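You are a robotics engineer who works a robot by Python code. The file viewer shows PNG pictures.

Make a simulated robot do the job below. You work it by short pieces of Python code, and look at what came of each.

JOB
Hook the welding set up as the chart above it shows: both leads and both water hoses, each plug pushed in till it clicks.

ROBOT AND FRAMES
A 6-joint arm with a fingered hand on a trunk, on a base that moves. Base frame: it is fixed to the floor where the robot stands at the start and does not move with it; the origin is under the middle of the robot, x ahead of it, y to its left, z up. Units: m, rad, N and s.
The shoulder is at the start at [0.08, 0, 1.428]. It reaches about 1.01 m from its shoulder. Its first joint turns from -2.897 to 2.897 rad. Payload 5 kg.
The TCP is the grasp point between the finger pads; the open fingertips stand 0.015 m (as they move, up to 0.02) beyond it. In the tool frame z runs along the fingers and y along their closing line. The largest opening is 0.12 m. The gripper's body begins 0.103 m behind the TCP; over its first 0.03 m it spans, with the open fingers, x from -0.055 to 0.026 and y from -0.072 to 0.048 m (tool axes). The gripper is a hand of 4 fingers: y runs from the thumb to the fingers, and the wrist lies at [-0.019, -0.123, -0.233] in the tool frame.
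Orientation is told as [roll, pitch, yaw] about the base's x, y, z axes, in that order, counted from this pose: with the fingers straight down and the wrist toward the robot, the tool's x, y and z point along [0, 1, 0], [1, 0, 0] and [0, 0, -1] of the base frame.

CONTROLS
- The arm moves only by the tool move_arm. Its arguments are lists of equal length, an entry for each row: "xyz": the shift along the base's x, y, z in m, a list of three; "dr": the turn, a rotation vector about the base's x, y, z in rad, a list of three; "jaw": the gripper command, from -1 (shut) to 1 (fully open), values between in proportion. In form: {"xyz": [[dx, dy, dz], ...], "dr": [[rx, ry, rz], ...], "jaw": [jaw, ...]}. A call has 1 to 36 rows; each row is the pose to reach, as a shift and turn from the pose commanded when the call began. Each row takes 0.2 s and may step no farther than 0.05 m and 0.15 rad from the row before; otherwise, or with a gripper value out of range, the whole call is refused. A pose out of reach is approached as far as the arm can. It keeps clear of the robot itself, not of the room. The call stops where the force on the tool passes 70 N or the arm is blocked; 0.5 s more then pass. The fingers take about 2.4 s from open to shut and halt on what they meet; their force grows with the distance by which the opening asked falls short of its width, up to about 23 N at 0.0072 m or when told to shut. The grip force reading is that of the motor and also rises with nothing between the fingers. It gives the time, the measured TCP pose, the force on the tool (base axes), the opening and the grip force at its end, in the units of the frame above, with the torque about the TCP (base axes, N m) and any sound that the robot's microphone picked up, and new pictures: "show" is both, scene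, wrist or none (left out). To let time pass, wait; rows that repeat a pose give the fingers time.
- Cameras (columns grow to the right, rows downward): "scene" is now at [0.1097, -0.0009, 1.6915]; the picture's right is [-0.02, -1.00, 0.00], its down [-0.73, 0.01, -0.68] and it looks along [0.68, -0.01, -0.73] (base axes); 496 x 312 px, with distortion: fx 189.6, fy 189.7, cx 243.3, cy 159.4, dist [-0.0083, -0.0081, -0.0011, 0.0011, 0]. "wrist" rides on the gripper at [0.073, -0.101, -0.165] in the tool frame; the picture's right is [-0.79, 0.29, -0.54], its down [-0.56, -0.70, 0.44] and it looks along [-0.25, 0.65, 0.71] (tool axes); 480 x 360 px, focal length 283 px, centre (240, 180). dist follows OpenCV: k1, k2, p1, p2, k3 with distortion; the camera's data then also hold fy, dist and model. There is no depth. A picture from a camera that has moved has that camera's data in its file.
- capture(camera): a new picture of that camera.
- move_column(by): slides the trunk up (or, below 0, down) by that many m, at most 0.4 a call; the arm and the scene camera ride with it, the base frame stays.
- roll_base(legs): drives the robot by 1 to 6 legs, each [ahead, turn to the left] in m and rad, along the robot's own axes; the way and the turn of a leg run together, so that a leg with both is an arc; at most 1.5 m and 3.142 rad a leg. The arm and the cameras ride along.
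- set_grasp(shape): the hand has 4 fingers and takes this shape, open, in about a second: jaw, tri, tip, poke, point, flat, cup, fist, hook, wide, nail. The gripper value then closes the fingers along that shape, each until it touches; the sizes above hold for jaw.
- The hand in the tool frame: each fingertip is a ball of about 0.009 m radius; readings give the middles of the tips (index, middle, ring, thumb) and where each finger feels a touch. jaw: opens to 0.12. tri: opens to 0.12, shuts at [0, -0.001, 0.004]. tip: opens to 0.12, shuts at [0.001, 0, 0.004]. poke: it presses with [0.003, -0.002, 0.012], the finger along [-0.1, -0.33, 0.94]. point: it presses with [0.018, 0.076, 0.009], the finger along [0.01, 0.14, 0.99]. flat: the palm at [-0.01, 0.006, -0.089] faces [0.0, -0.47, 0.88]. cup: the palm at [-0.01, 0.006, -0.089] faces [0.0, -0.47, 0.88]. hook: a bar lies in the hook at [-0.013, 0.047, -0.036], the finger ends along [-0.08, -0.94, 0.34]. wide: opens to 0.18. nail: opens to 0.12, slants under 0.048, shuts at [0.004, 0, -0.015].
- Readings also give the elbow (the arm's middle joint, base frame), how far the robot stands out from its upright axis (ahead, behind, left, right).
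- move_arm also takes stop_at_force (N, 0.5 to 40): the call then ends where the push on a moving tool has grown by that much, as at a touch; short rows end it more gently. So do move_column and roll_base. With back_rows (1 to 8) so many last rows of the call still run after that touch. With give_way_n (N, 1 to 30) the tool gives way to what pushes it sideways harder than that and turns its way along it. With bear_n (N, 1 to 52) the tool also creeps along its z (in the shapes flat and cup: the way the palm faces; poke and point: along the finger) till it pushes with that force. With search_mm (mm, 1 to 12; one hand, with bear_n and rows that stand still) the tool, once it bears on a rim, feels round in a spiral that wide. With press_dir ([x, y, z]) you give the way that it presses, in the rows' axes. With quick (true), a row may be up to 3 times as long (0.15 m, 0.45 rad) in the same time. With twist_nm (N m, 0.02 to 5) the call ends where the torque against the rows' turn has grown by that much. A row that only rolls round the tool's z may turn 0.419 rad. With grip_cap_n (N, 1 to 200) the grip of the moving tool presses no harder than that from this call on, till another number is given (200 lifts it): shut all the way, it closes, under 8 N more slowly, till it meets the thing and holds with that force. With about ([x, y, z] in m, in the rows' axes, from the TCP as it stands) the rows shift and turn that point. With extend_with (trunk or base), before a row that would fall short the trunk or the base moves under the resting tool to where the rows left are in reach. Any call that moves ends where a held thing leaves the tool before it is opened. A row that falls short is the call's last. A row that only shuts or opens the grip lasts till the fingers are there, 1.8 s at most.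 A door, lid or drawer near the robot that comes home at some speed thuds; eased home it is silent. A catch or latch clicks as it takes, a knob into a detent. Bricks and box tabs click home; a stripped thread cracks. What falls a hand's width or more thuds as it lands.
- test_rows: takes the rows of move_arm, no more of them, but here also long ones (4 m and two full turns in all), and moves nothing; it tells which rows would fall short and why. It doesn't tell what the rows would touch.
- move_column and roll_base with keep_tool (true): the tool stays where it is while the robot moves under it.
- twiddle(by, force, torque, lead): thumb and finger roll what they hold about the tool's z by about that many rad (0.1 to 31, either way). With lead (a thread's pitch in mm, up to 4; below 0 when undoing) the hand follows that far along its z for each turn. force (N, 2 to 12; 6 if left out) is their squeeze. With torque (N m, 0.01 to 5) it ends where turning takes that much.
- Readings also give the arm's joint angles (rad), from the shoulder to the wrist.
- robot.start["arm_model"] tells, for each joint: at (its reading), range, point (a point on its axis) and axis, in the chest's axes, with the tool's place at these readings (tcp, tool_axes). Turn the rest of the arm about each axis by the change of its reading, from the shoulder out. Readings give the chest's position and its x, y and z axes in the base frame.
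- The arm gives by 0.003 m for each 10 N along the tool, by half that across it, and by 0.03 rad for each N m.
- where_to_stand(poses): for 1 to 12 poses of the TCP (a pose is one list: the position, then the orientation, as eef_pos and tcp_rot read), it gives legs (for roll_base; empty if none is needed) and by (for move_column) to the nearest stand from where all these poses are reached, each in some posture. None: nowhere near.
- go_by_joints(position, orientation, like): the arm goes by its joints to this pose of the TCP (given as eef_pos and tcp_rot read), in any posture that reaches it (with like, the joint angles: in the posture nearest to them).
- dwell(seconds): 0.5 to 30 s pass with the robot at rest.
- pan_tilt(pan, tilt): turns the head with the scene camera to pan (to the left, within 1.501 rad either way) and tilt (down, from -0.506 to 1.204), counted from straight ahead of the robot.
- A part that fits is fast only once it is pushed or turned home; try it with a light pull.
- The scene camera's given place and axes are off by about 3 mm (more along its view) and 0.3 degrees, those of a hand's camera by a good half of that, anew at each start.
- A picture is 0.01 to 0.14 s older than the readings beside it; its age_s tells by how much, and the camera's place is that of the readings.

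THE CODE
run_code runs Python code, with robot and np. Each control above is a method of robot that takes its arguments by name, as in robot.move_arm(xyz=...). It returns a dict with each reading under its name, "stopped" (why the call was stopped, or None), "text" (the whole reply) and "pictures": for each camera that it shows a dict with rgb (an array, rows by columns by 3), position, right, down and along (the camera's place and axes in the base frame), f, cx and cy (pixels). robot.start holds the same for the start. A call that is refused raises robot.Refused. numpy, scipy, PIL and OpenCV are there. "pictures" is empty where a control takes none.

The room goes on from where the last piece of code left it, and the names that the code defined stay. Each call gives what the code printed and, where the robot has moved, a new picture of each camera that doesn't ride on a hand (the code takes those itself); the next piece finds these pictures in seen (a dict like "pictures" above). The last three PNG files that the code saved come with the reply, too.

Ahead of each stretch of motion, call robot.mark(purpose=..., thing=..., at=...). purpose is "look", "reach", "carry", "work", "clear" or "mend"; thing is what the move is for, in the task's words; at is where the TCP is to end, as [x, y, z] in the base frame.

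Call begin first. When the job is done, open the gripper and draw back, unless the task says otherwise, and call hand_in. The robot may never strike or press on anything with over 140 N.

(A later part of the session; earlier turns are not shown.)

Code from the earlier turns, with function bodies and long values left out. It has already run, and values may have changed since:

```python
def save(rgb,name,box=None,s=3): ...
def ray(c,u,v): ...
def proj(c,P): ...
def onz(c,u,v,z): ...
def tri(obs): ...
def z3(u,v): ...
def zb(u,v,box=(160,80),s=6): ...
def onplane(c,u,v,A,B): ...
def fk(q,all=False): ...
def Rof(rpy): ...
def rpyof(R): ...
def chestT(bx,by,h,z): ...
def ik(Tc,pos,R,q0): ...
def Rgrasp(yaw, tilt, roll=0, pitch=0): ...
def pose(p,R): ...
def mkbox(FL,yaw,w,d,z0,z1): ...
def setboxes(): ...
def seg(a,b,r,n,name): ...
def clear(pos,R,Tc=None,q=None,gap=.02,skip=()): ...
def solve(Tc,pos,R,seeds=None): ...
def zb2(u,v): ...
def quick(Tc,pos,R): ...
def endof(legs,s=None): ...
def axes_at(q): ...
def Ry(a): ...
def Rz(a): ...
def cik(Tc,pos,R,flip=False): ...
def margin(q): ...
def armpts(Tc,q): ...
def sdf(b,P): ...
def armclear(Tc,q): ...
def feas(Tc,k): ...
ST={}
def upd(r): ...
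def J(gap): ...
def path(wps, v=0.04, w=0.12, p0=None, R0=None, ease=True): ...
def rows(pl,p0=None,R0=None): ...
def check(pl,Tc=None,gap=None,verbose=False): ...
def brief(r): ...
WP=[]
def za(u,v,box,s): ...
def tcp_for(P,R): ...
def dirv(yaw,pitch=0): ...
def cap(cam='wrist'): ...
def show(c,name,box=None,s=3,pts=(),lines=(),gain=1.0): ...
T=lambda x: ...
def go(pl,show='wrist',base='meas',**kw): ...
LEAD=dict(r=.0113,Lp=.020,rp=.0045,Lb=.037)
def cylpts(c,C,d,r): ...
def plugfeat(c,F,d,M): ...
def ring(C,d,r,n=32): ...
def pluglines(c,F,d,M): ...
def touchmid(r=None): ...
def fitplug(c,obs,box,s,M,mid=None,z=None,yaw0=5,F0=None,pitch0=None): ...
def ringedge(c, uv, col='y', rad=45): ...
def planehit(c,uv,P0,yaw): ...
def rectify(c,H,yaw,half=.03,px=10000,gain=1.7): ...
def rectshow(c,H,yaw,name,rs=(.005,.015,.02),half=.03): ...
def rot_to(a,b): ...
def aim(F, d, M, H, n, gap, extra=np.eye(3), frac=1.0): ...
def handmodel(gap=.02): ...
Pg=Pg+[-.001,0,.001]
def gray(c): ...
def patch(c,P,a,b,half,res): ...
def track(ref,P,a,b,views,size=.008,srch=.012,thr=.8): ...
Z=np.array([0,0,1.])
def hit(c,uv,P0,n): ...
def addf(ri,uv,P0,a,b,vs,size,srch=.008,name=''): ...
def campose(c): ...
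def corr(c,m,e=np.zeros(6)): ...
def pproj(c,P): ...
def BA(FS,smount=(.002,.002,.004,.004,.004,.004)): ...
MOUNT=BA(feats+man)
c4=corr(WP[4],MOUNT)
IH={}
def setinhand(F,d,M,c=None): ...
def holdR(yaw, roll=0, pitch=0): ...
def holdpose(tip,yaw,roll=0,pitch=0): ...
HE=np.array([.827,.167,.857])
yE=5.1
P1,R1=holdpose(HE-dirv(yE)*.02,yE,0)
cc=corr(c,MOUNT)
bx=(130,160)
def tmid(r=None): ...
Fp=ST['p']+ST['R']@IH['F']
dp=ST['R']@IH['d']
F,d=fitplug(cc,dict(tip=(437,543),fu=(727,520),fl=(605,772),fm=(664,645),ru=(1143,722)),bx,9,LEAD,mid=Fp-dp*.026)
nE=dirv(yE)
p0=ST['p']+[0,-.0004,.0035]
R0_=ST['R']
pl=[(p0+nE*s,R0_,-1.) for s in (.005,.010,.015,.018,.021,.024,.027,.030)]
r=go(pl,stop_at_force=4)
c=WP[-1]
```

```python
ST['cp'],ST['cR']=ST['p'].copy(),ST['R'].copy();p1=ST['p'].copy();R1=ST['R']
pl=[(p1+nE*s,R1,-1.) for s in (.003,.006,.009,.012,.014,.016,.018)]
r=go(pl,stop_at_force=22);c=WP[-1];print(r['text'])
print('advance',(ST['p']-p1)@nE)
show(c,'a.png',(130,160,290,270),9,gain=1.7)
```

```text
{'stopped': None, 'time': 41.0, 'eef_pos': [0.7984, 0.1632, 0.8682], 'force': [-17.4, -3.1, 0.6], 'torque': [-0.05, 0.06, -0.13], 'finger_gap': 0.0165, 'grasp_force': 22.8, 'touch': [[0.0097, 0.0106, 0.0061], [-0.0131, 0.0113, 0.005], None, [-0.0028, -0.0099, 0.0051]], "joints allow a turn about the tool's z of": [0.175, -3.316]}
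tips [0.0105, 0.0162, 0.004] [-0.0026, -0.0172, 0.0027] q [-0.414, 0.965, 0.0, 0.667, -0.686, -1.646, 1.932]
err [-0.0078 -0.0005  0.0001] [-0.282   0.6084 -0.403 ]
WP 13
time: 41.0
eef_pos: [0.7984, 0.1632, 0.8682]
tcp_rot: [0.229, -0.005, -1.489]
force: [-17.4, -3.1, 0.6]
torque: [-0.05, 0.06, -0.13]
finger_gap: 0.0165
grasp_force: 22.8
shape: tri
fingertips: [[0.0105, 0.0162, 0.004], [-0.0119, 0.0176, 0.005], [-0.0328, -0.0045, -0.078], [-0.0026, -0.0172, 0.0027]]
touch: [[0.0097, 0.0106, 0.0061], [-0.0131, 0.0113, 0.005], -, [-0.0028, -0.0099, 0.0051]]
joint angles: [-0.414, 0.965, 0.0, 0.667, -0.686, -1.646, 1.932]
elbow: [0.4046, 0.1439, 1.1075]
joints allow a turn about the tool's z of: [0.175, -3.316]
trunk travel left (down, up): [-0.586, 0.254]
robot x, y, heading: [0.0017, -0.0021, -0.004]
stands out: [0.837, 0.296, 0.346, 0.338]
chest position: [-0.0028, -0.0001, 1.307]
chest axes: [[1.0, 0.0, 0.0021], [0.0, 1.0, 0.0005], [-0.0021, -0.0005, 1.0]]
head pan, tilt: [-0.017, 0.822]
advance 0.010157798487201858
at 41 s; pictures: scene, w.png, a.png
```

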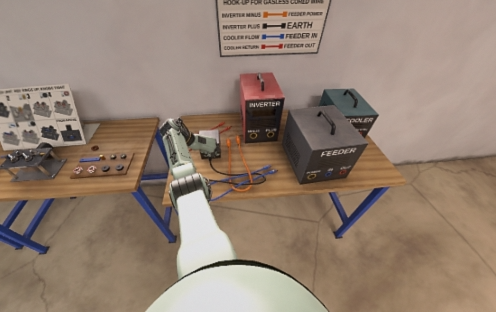

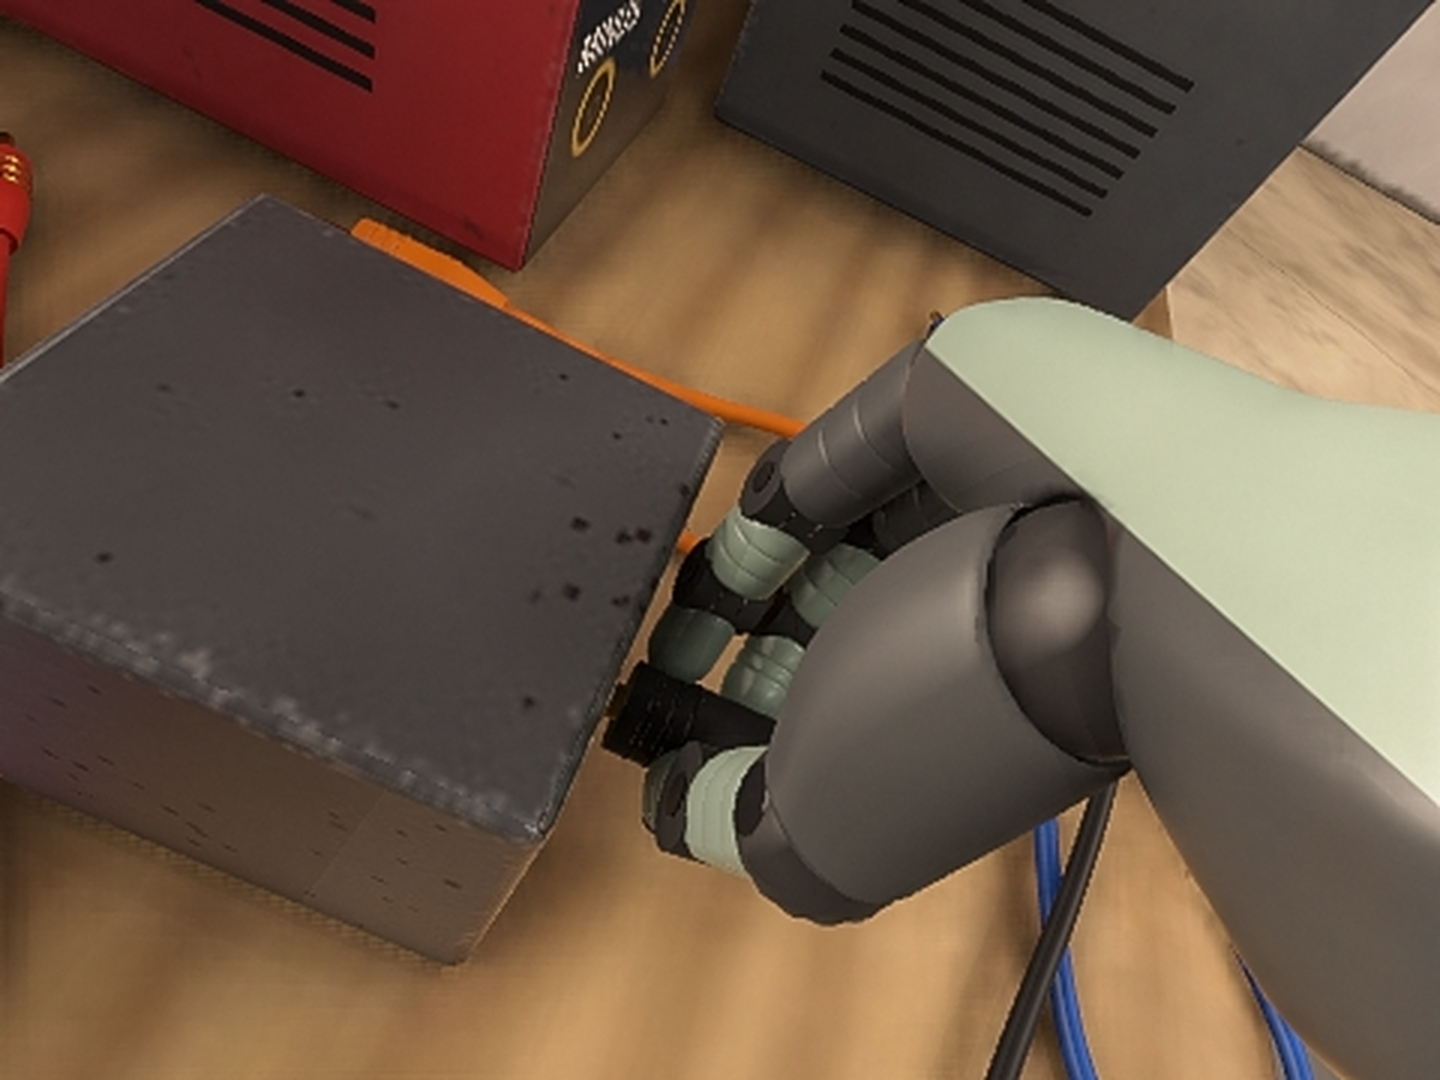

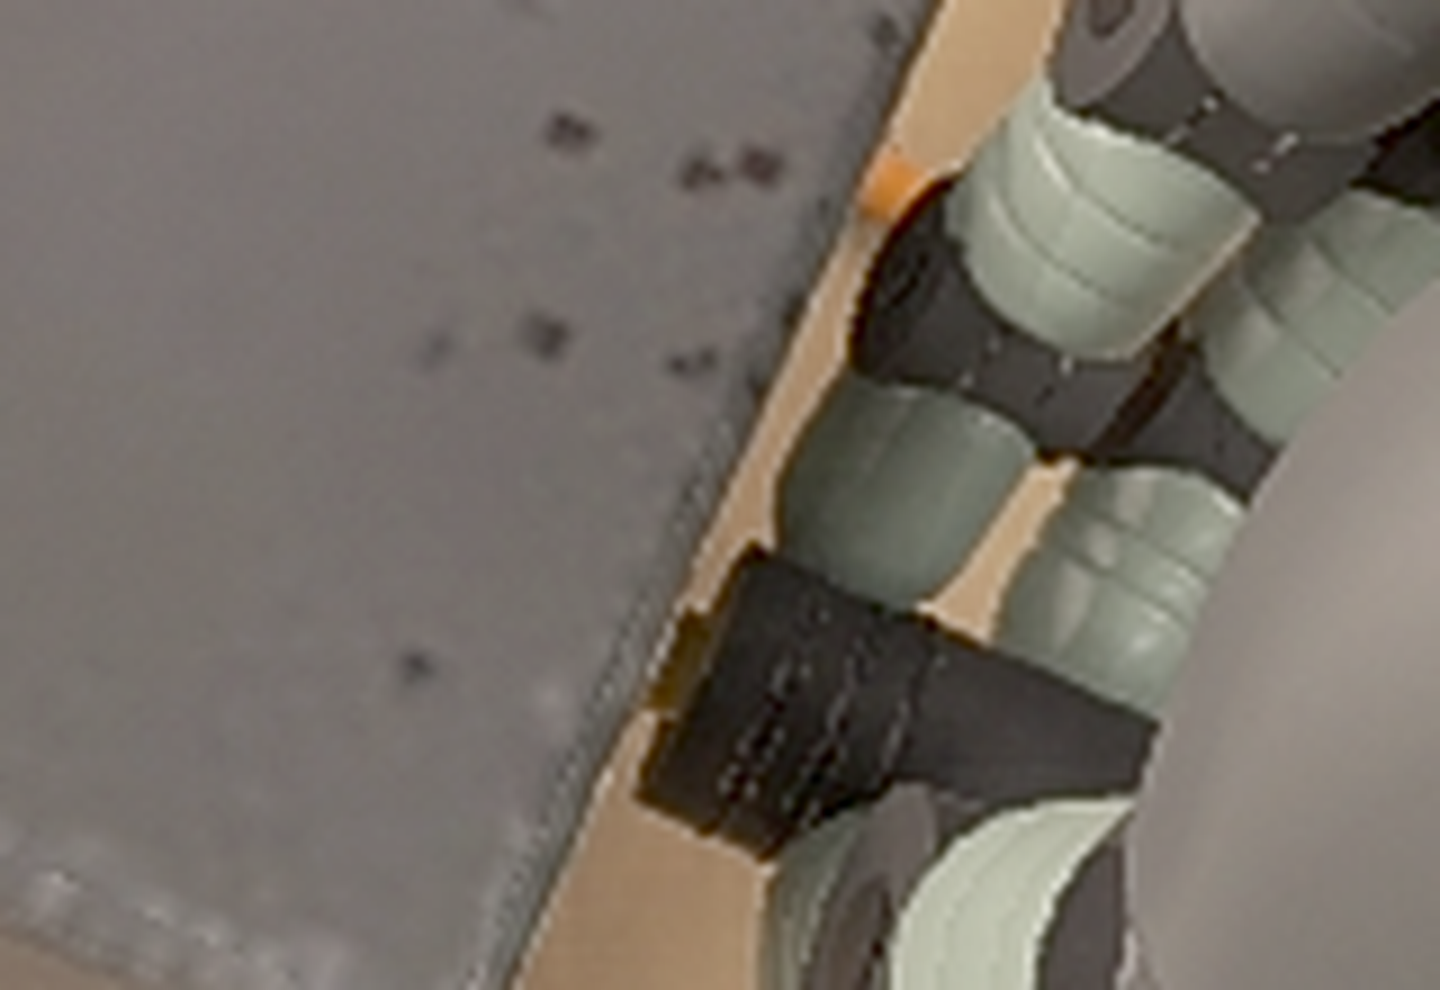

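```python
p2=ST['cp'].copy()
pl=[(p2+nE*s,R1,-1.) for s in (.002,.004,.006,.007)]
r=go(pl,base='cmd');c=WP[-1];print(r['text'])
print('advance',(ST['p']-p1)@nE)
show(c,'a.png',(130,160,290,270),9,gain=1.7)
```

```text
{'stopped': None, 'time': 42.1, 'eef_pos': [0.8038, 0.1654, 0.8699], 'force': [-22.8, -4.3, 2.9], 'torque': [-0.02, 0.11, -0.13], 'finger_gap': 0.0164, 'grasp_force': 23.2, 'touch': [[0.0095, 0.0093, 0.0068], [-0.013, 0.0118, 0.0044], None, [-0.0066, -0.0104, 0.0044]], "joints allow a turn about the tool's z of": [0.0, -3.142]}
tips [0.011, 0.0143, 0.0034] [-0.0052, -0.016, 0.0029] q [-0.412, 1.004, 0.0, 0.586, -0.684, -1.616, 1.957]
err [-0.0094  0.0011  0.0018] [-0.2863  0.6658 -0.5177]
WP 14
time: 42.1
eef_pos: [0.8038, 0.1654, 0.8699]
tcp_rot: [0.228, -0.005, -1.491]
force: [-22.8, -4.3, 2.9]
torque: [-0.02, 0.11, -0.13]
finger_gap: 0.0164
grasp_force: 23.2
shape: tri
fingertips: [[0.011, 0.0143, 0.0034], [-0.0119, 0.0176, 0.005], [-0.0328, -0.0045, -0.078], [-0.0052, -0.016, 0.0029]]
touch: [[0.0095, 0.0093, 0.0068], [-0.013, 0.0118, 0.0044], -, [-0.0066, -0.0104, 0.0044]]
joint angles: [-0.412, 1.004, 0.0, 0.586, -0.684, -1.616, 1.957]
elbow: [0.414, 0.1486, 1.1191]
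joints allow a turn about the tool's z of: [0.0, -3.142]
trunk travel left (down, up): [-0.586, 0.254]
robot x, y, heading: [0.0017, -0.0021, -0.004]
stands out: [0.843, 0.296, 0.347, 0.338]
chest position: [-0.0039, -0.0, 1.3066]
chest axes: [[1.0, 0.0001, 0.0029], [-0.0001, 1.0, 0.0006], [-0.0029, -0.0006, 1.0]]
head pan, tilt: [-0.017, 0.822]
advance 0.015731987693526142
at 42 s; pictures: scene, w.png, a.png
```

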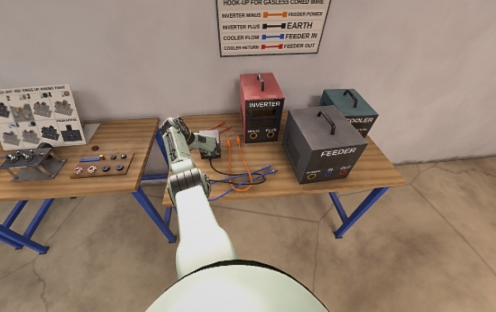

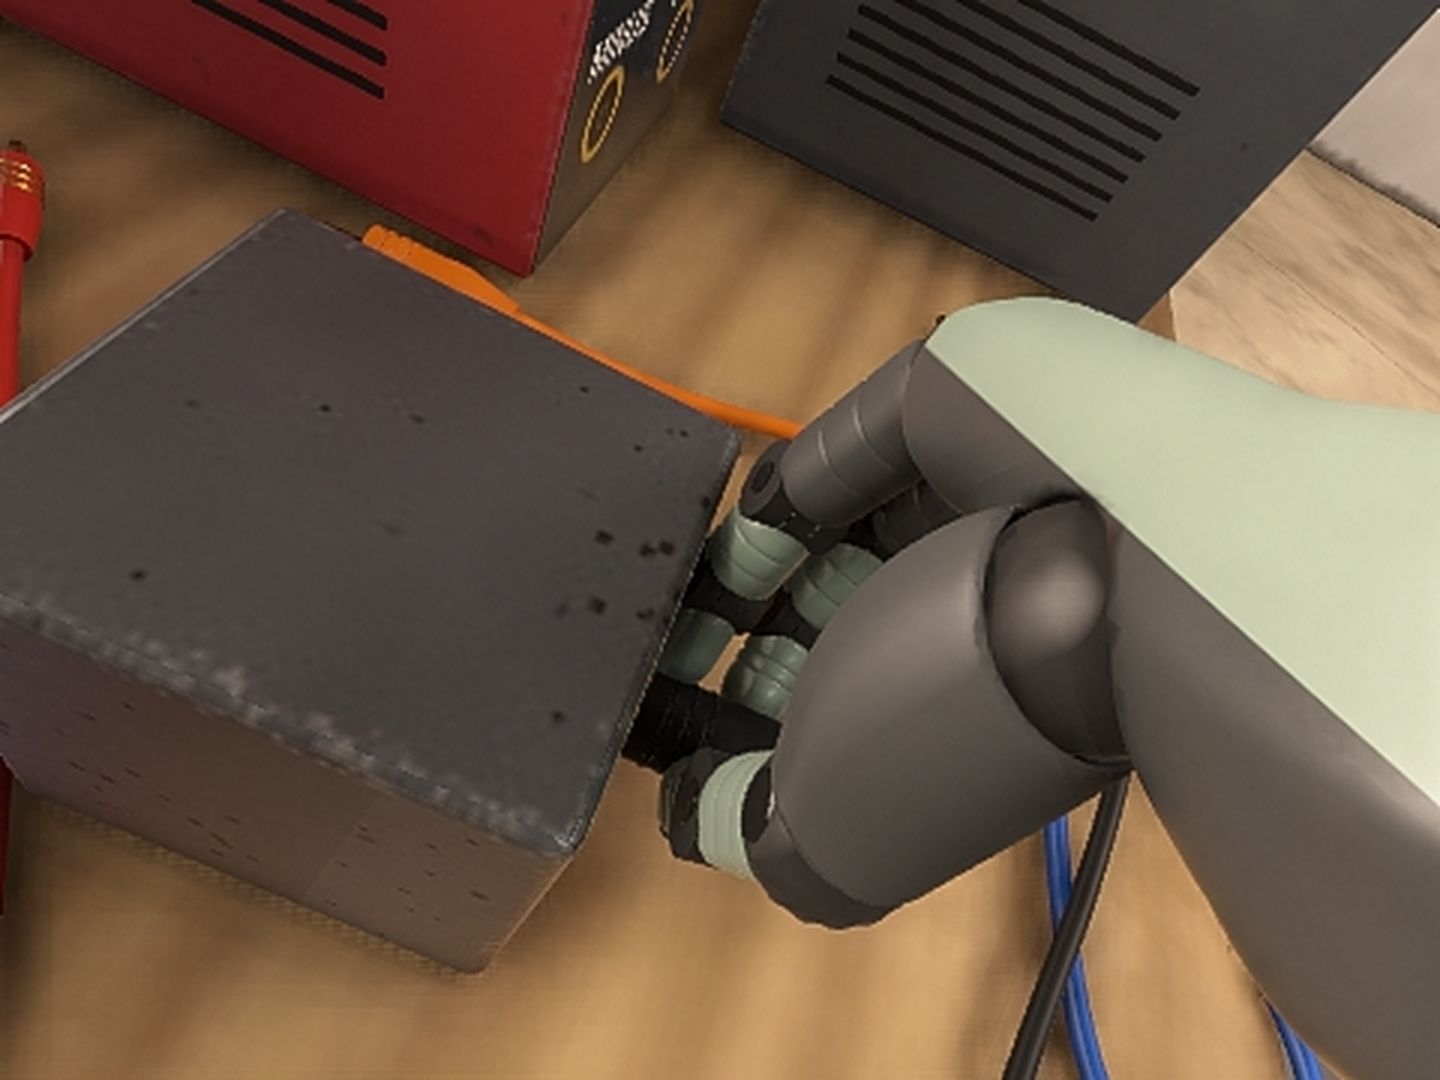

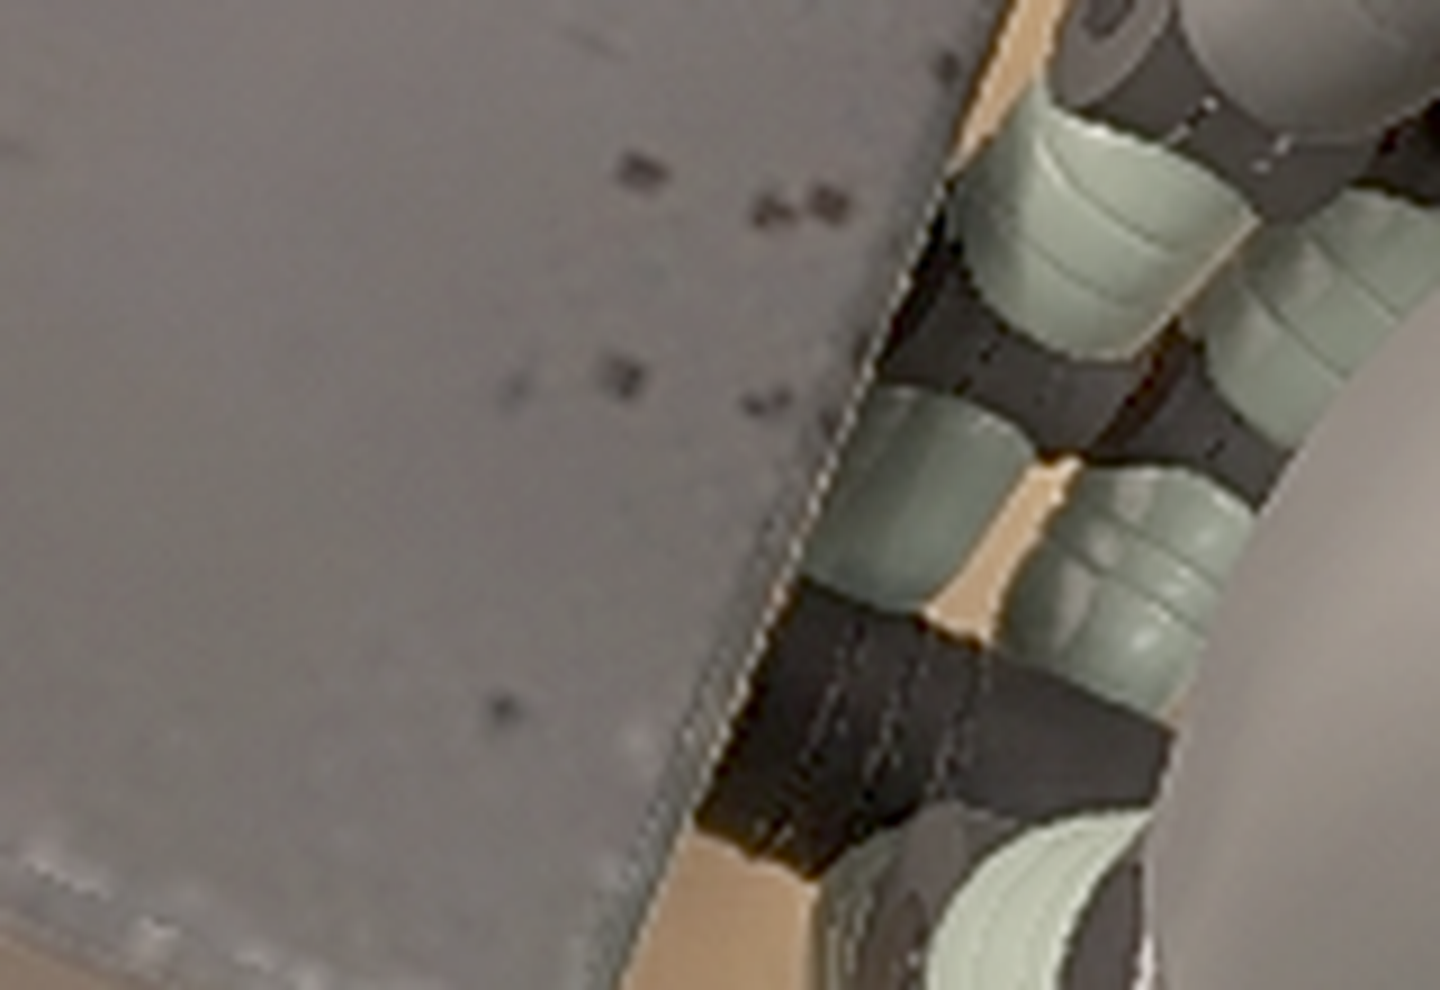

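```python
p3=ST['cp'].copy()
pl=[(p3+nE*s,R1,-1.) for s in (-.005,-.010,-.013,-.015,-.017,-.017,-.017)]
r=go(pl,base='cmd');c=WP[-1];print(r['text'])
print('advance',(ST['p']-p1)@nE,'cmd',(ST['cp']-p1)@nE)
show(c,'a.png',(130,160,290,270),9,gain=1.7)
```

```text
{'stopped': None, 'time': 43.5, 'eef_pos': [0.7982, 0.1643, 0.8683], 'force': [8.9, 0.4, 0.7], 'mean force': [8.49, -0.31, 0.01], 'torque': [-0.01, -0.09, 0.07], 'finger_gap': 0.0164, 'grasp_force': 22.8, 'touch': [[0.0116, 0.0099, 0.007], [-0.0128, 0.0125, 0.0051], None, [-0.003, -0.0103, 0.0045]], "joints allow a turn about the tool's z of": [0.175, -3.316]}
tips [0.0114, 0.0164, 0.0045] [-0.003, -0.0161, 0.0035] q [-0.417, 0.93, 0.0, 0.744, -0.689, -1.658, 1.913]
err [0.0019 0.0015 0.0002] [ 0.046  -0.5136  0.0578]
WP 15
time: 43.5
eef_pos: [0.7982, 0.1643, 0.8683]
tcp_rot: [0.249, -0.001, -1.481]
force: [8.9, 0.4, 0.7]
mean force: [8.49, -0.31, 0.01]
torque: [-0.01, -0.09, 0.07]
finger_gap: 0.0164
grasp_force: 22.8
shape: tri
fingertips: [[0.0114, 0.0164, 0.0045], [-0.0119, 0.0176, 0.005], [-0.0328, -0.0045, -0.078], [-0.003, -0.0161, 0.0035]]
touch: [[0.0116, 0.0099, 0.007], [-0.0128, 0.0125, 0.0051], -, [-0.003, -0.0103, 0.0045]]
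joint angles: [-0.417, 0.93, 0.0, 0.744, -0.689, -1.658, 1.913]
elbow: [0.3992, 0.1426, 1.0918]
joints allow a turn about the tool's z of: [0.175, -3.316]
trunk travel left (down, up): [-0.586, 0.254]
robot x, y, heading: [0.0019, -0.0021, -0.004]
stands out: [0.833, 0.296, 0.345, 0.338]
chest position: [0.0002, -0.0003, 1.3072]
chest axes: [[1.0, 0.0, -0.001], [0.0, 1.0, -0.0001], [0.001, 0.0001, 1.0]]
head pan, tilt: [-0.017, 0.822]
advance 0.010056374000672809 cmd 0.008000000000000061
at 44 s; pictures: scene, w.png, a.png
```

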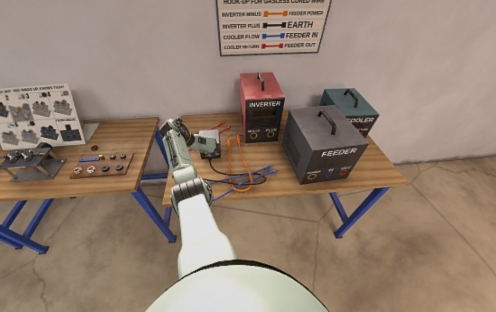

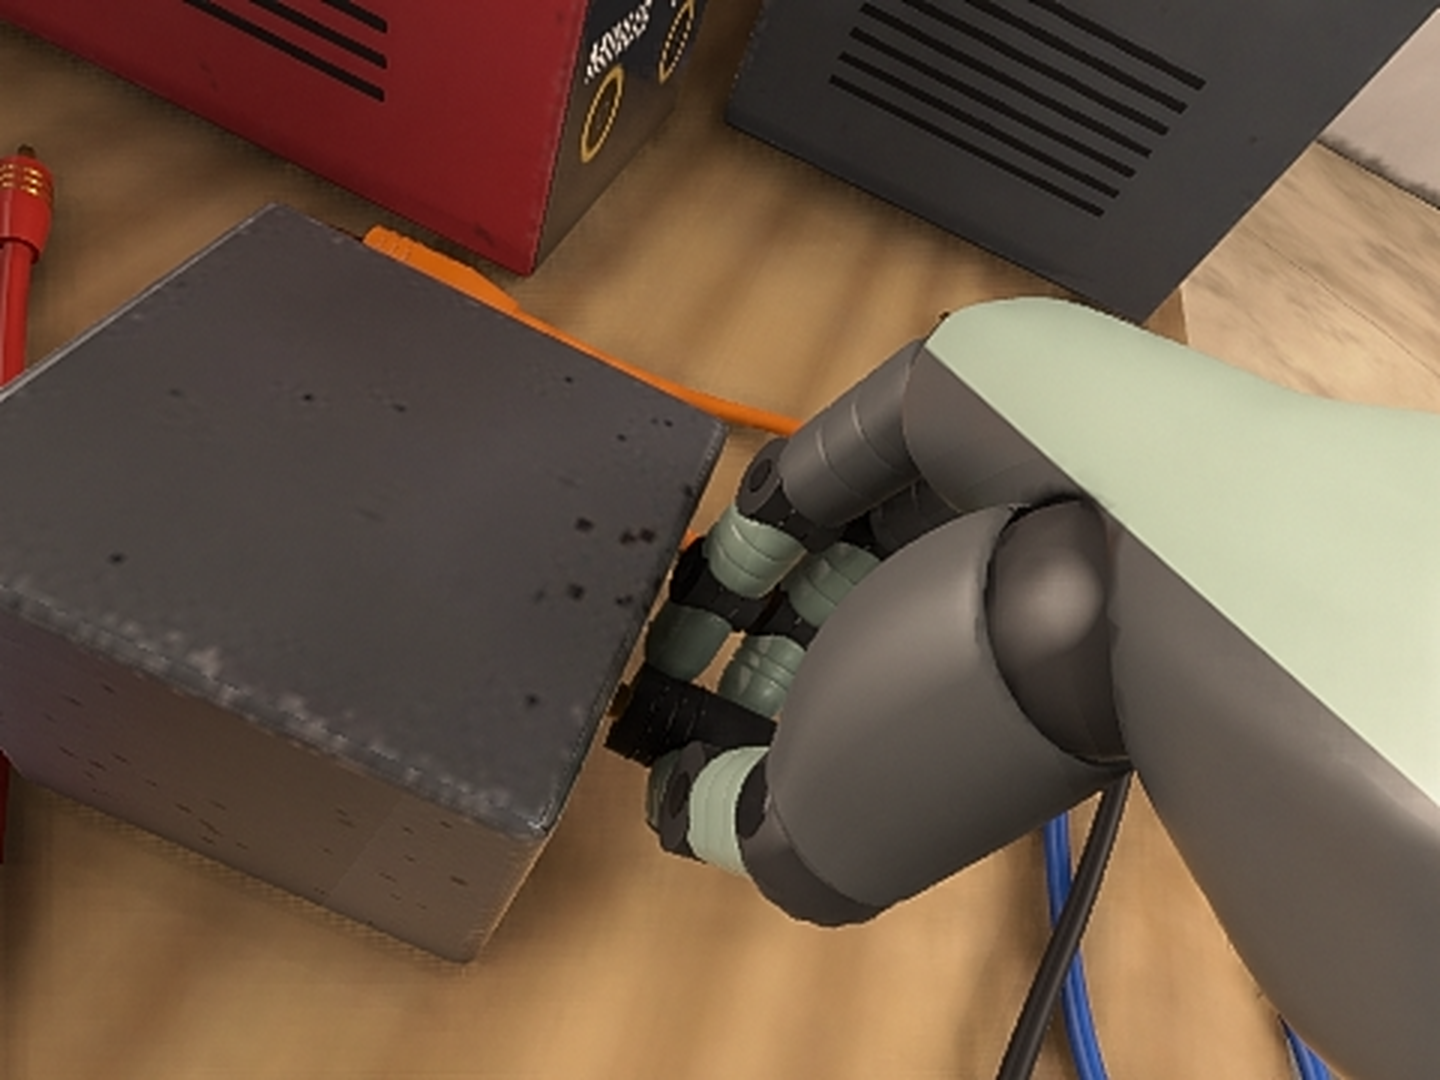

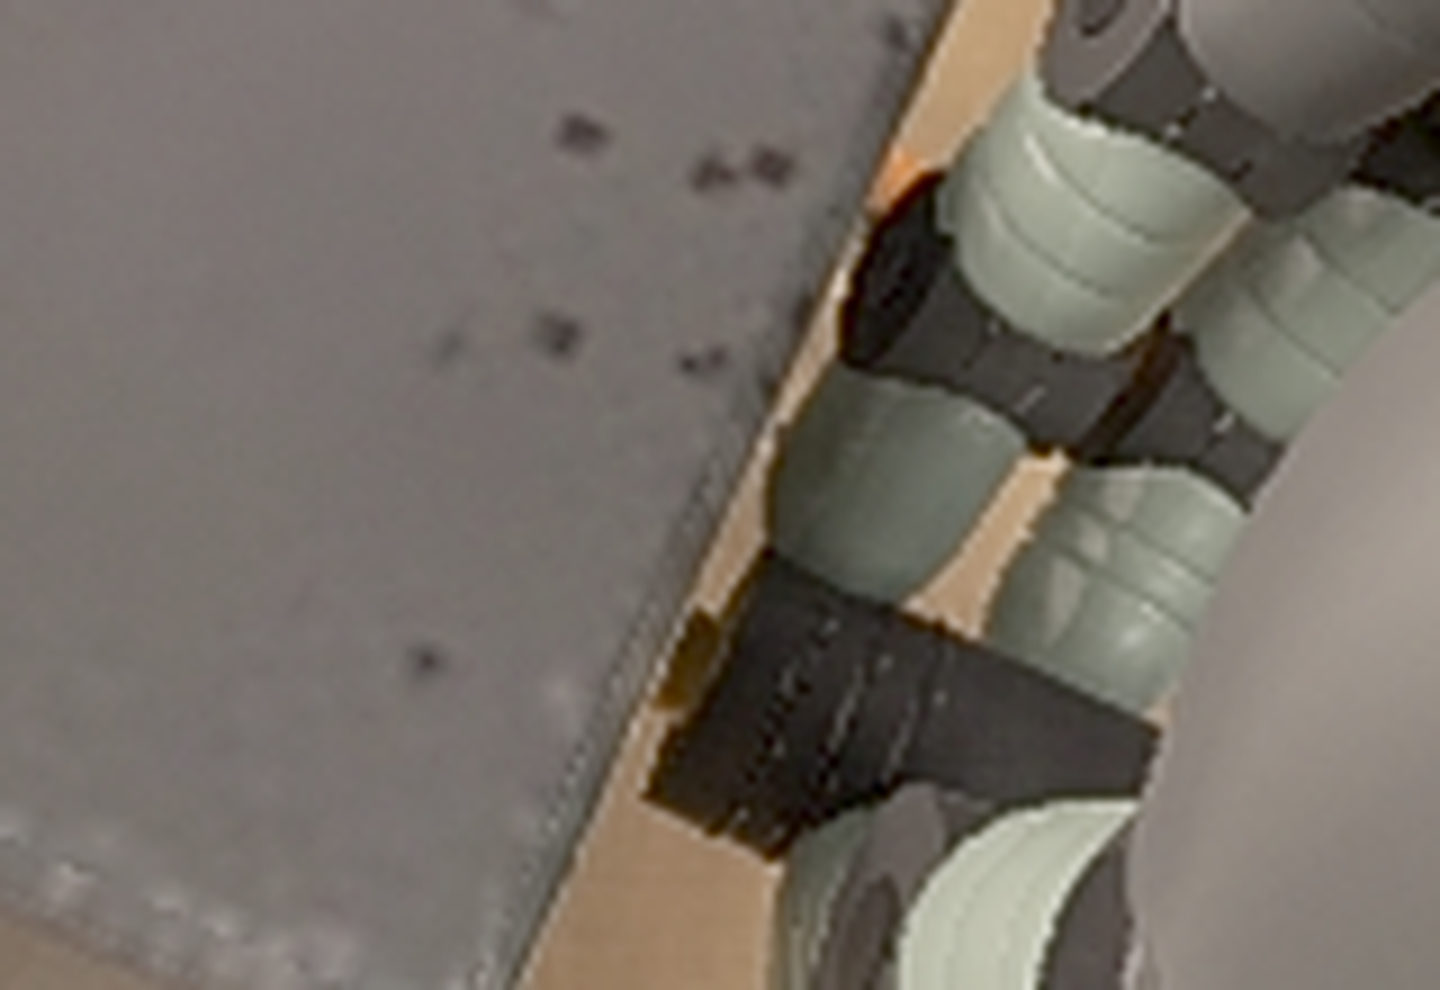

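```python
def onaxis(c,uv,H,n):
    o,dd=ray(c,*uv);A=np.array([n,-dd]).T;t=np.linalg.lstsq(A,o-H,rcond=None)[0];return t[0]
HE=np.array([.826,.168,.8585])
for i,f,e in [(12,(667,648),(505,575)),(13,(696,670),(665,660)),(14,(748,700),None),(15,(707,672),(675,655))]:
    cc=corr(WP[i],MOUNT);print(i,'cam beyond panel %.4f'%((cc['position']-HE)@nE),'front %.4f'%onaxis(cc,za(*f,bx,9),HE,nE),None if e is None else 'edge %.4f'%onaxis(cc,za(*e,bx,9),HE,nE))
# use the rust spot on the lid to take out pose noise
for i,s in [(12,(390,247)),(13,(546,337)),(14,(622,378)),(15,(558,333))]:
    cc=corr(WP[i],MOUNT);print(i,onz(cc,*za(*s,bx,9),.909))
print(r.keys())
```

```text
12 cam beyond panel -0.0059 front -0.0147 edge -0.0005
13 cam beyond panel 0.0063 front -0.0074 edge -0.0048
14 cam beyond panel 0.0124 front -0.0072 None
15 cam beyond panel 0.0043 front -0.0067 edge -0.0038
12 [0.8388 0.1781 0.909 ]
13 [0.8383 0.1788 0.909 ]
14 [0.8382 0.1778 0.909 ]
15 [0.8386 0.1782 0.909 ]
dict_keys(['stopped', 'text', 'time', 'eef_pos', 'tcp_rot', 'force', 'mean force', 'torque', 'finger_gap', 'grasp_force', 'shape', 'fingertips', 'touch', 'joint angles', 'elbow', "joints allow a turn about the tool's z of", 'trunk travel left (down, up)', 'robot x, y, heading', 'stands out', 'chest position', 'chest axes', 'head pan, tilt', 'pictures'])
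at 44 s; pictures: none, as the robot has not moved
```

```python
p3=ST['cp'].copy()
pl=[(p3+nE*s,R1,-1.) for s in (-.002,-.004,-.004,-.004)]
r=go(pl,base='cmd');c=WP[-1]
print('advance',(ST['p']-p1)@nE,'cmd',(ST['cp']-p1)@nE)
show(c,'a.png',(130,160,290,270),9,gain=1.7)
```

```text
{'stopped': None, 'time': 44.7, 'eef_pos': [0.794, 0.1628, 0.8701], 'force': [4.3, -1.2, 0.3], 'mean force': [5.42, -0.59, 0.13], 'torque': [-0.03, -0.08, 0.01], 'finger_gap': 0.0152, 'grasp_force': 22.9, 'touch': [[0.0107, 0.0098, 0.0067], [-0.0121, 0.0135, 0.0062], None, [-0.0043, -0.0096, 0.0045]], "joints allow a turn about the tool's z of": [0.175, -3.316]}
tips [0.0114, 0.0164, 0.0045] [-0.0044, -0.0164, 0.0031] q [-0.419, 0.911, 0.0, 0.78, -0.691, -1.677, 1.902]
err [0.0017 0.0003 0.002 ] [-0.1458 -0.3006  0.0007]
WP 16
advance 0.005739660080647933 cmd 0.004000000000000087
at 45 s; pictures: scene, w.png, a.png
```

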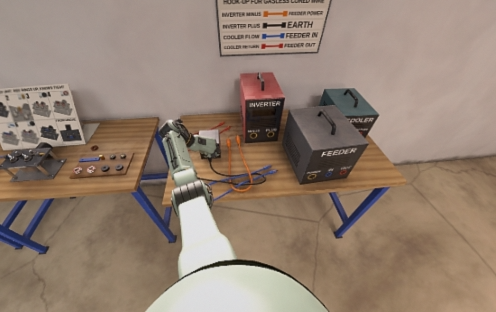

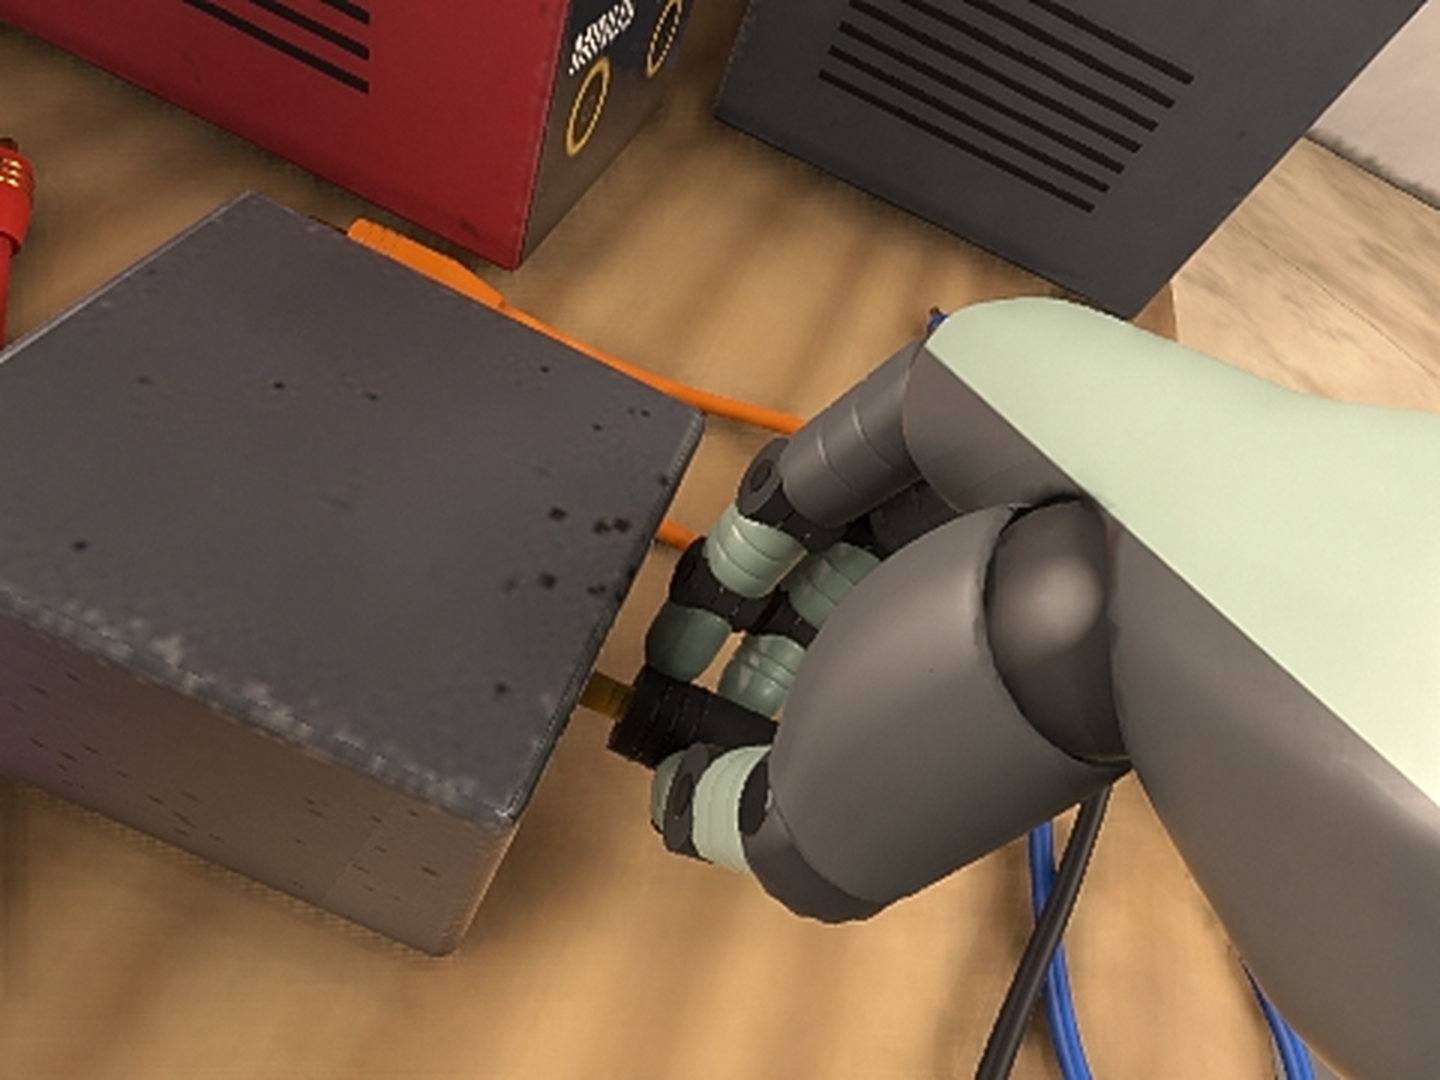

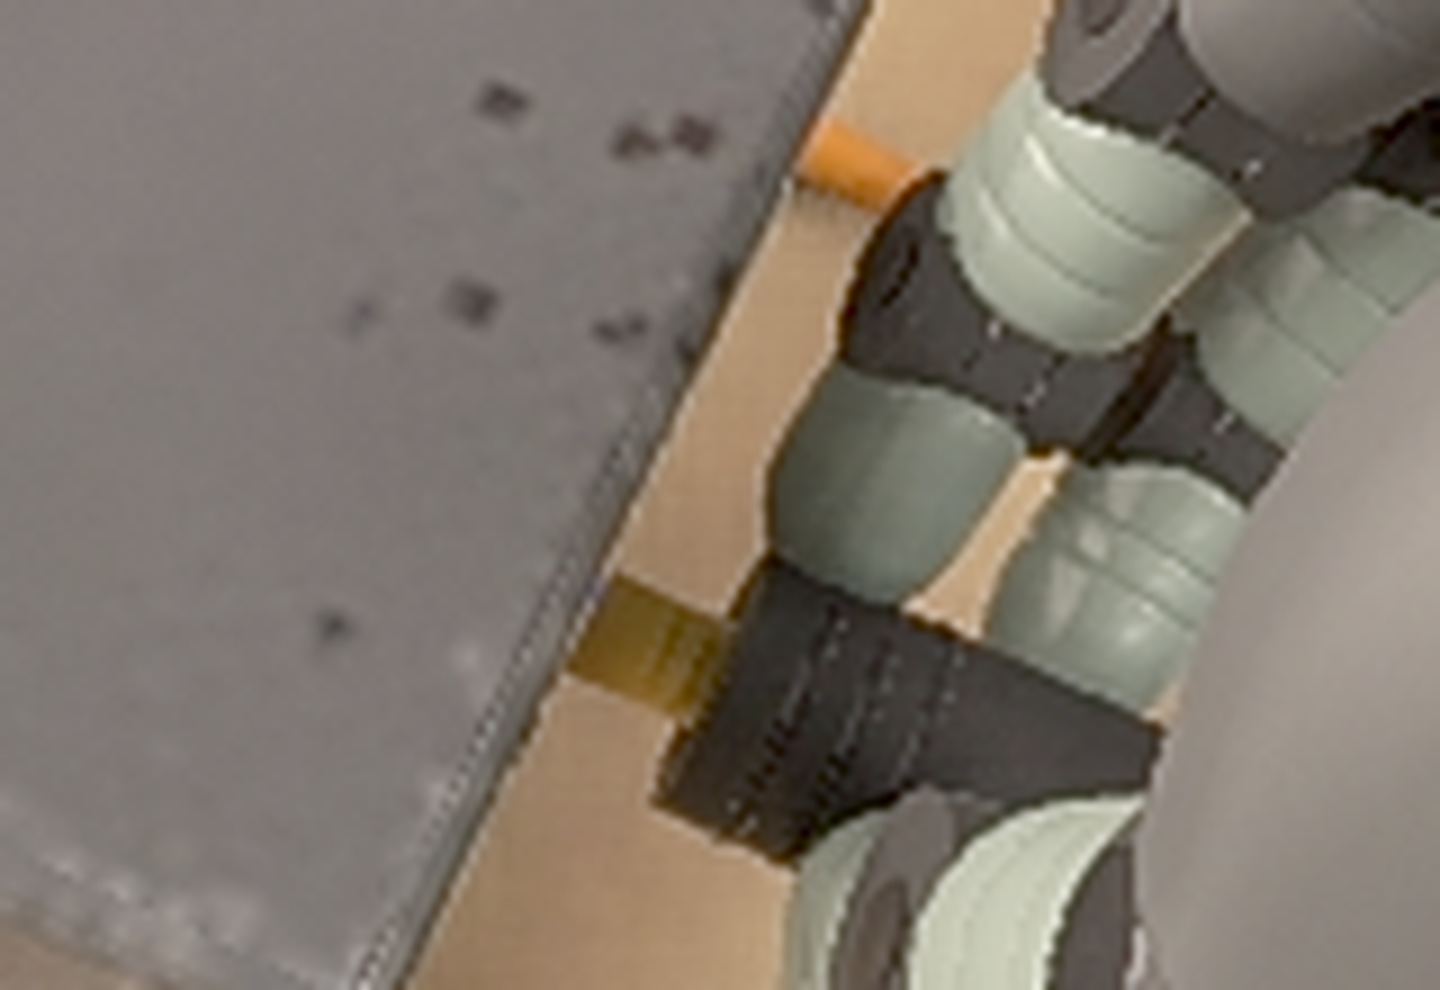

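```python
def after(r):
    upd(r);ST['cp'],ST['cR']=ST['p'].copy(),ST['R'].copy();print(r['text'].split('\n')[-1] if r['stopped'] else '');brief(r)
    if 'wrist' in r['pictures']:
        c=r['pictures']['wrist'];c['p']=ST['p'].copy();c['R']=ST['R'].copy();WP.append(c);save(c['rgb'],'w.png',None,3);print('WP',len(WP)-1)
def rock(n,about,force=18,amp=2.,cycles=1,lead=3,**kw):
    lat=np.cross(Z,n);a=np.radians(amp);dr=[np.zeros(3)]*lead
    for k in range(1,8*cycles+1):
        t=2*np.pi*k/8;s=min(1,k/2);dr.append(s*a*(-np.sin(t)*Z+np.cos(t)*lat))
    dr+=[np.zeros(3)]*2
    r=robot.move_arm(xyz=[[0,0,0]]*len(dr),dr=[list(map(float,x)) for x in dr],jaw=[-1.]*len(dr),about=list(map(float,about)),bear_n=force,press_dir=list(map(float,n)),show='wrist',**kw)
    after(r);return r
r=rock(nE,nE*.034-Z*.009,18,2.,1);print(r['text']);c=WP[-1]
print('advance',(ST['p']-p1)@nE)
show(c,'a.png',(130,160,290,270),9,gain=1.7)
```

```text
{'stopped': None, 'time': 47.6, 'eef_pos': [0.8024, 0.1633, 0.8691], 'force': [-16.2, -5.2, 4.5], 'torque': [0.01, 0.01, -0.17], 'finger_gap': 0.0166, 'grasp_force': 23.3, 'touch': [[0.0096, 0.011, 0.0069], [-0.0124, 0.0131, 0.0051], None, [-0.007, -0.0088, 0.0035]], "joints allow a turn about the tool's z of": [0.0, -3.142]}
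tips [0.0114, 0.0153, 0.0029] [-0.008, -0.0166, 0.0021] q [-0.412, 0.984, 0.0, 0.632, -0.682, -1.632, 1.939]
WP 17
time: 47.6
eef_pos: [0.8024, 0.1633, 0.8691]
tcp_rot: [0.228, -0.004, -1.489]
force: [-16.2, -5.2, 4.5]
torque: [0.01, 0.01, -0.17]
finger_gap: 0.0166
grasp_force: 23.3
shape: tri
fingertips: [[0.0114, 0.0153, 0.0029], [-0.011, 0.0187, 0.0046], [-0.0328, -0.0045, -0.078], [-0.008, -0.0166, 0.0021]]
touch: [[0.0096, 0.011, 0.0069], [-0.0124, 0.0131, 0.0051], -, [-0.007, -0.0088, 0.0035]]
joint angles: [-0.412, 0.984, 0.0, 0.632, -0.682, -1.632, 1.939]
elbow: [0.4087, 0.1403, 1.114]
joints allow a turn about the tool's z of: [0.0, -3.142]
trunk travel left (down, up): [-0.586, 0.254]
robot x, y, heading: [0.0018, -0.0021, -0.004]
stands out: [0.84, 0.296, 0.345, 0.338]
chest position: [-0.002, -0.0004, 1.308]
chest axes: [[1.0, -0.0002, 0.0023], [0.0002, 1.0, 0.0005], [-0.0023, -0.0005, 1.0]]
head pan, tilt: [-0.017, 0.822]
advance 0.014150852178531582
at 48 s; pictures: scene, w.png, a.png
```

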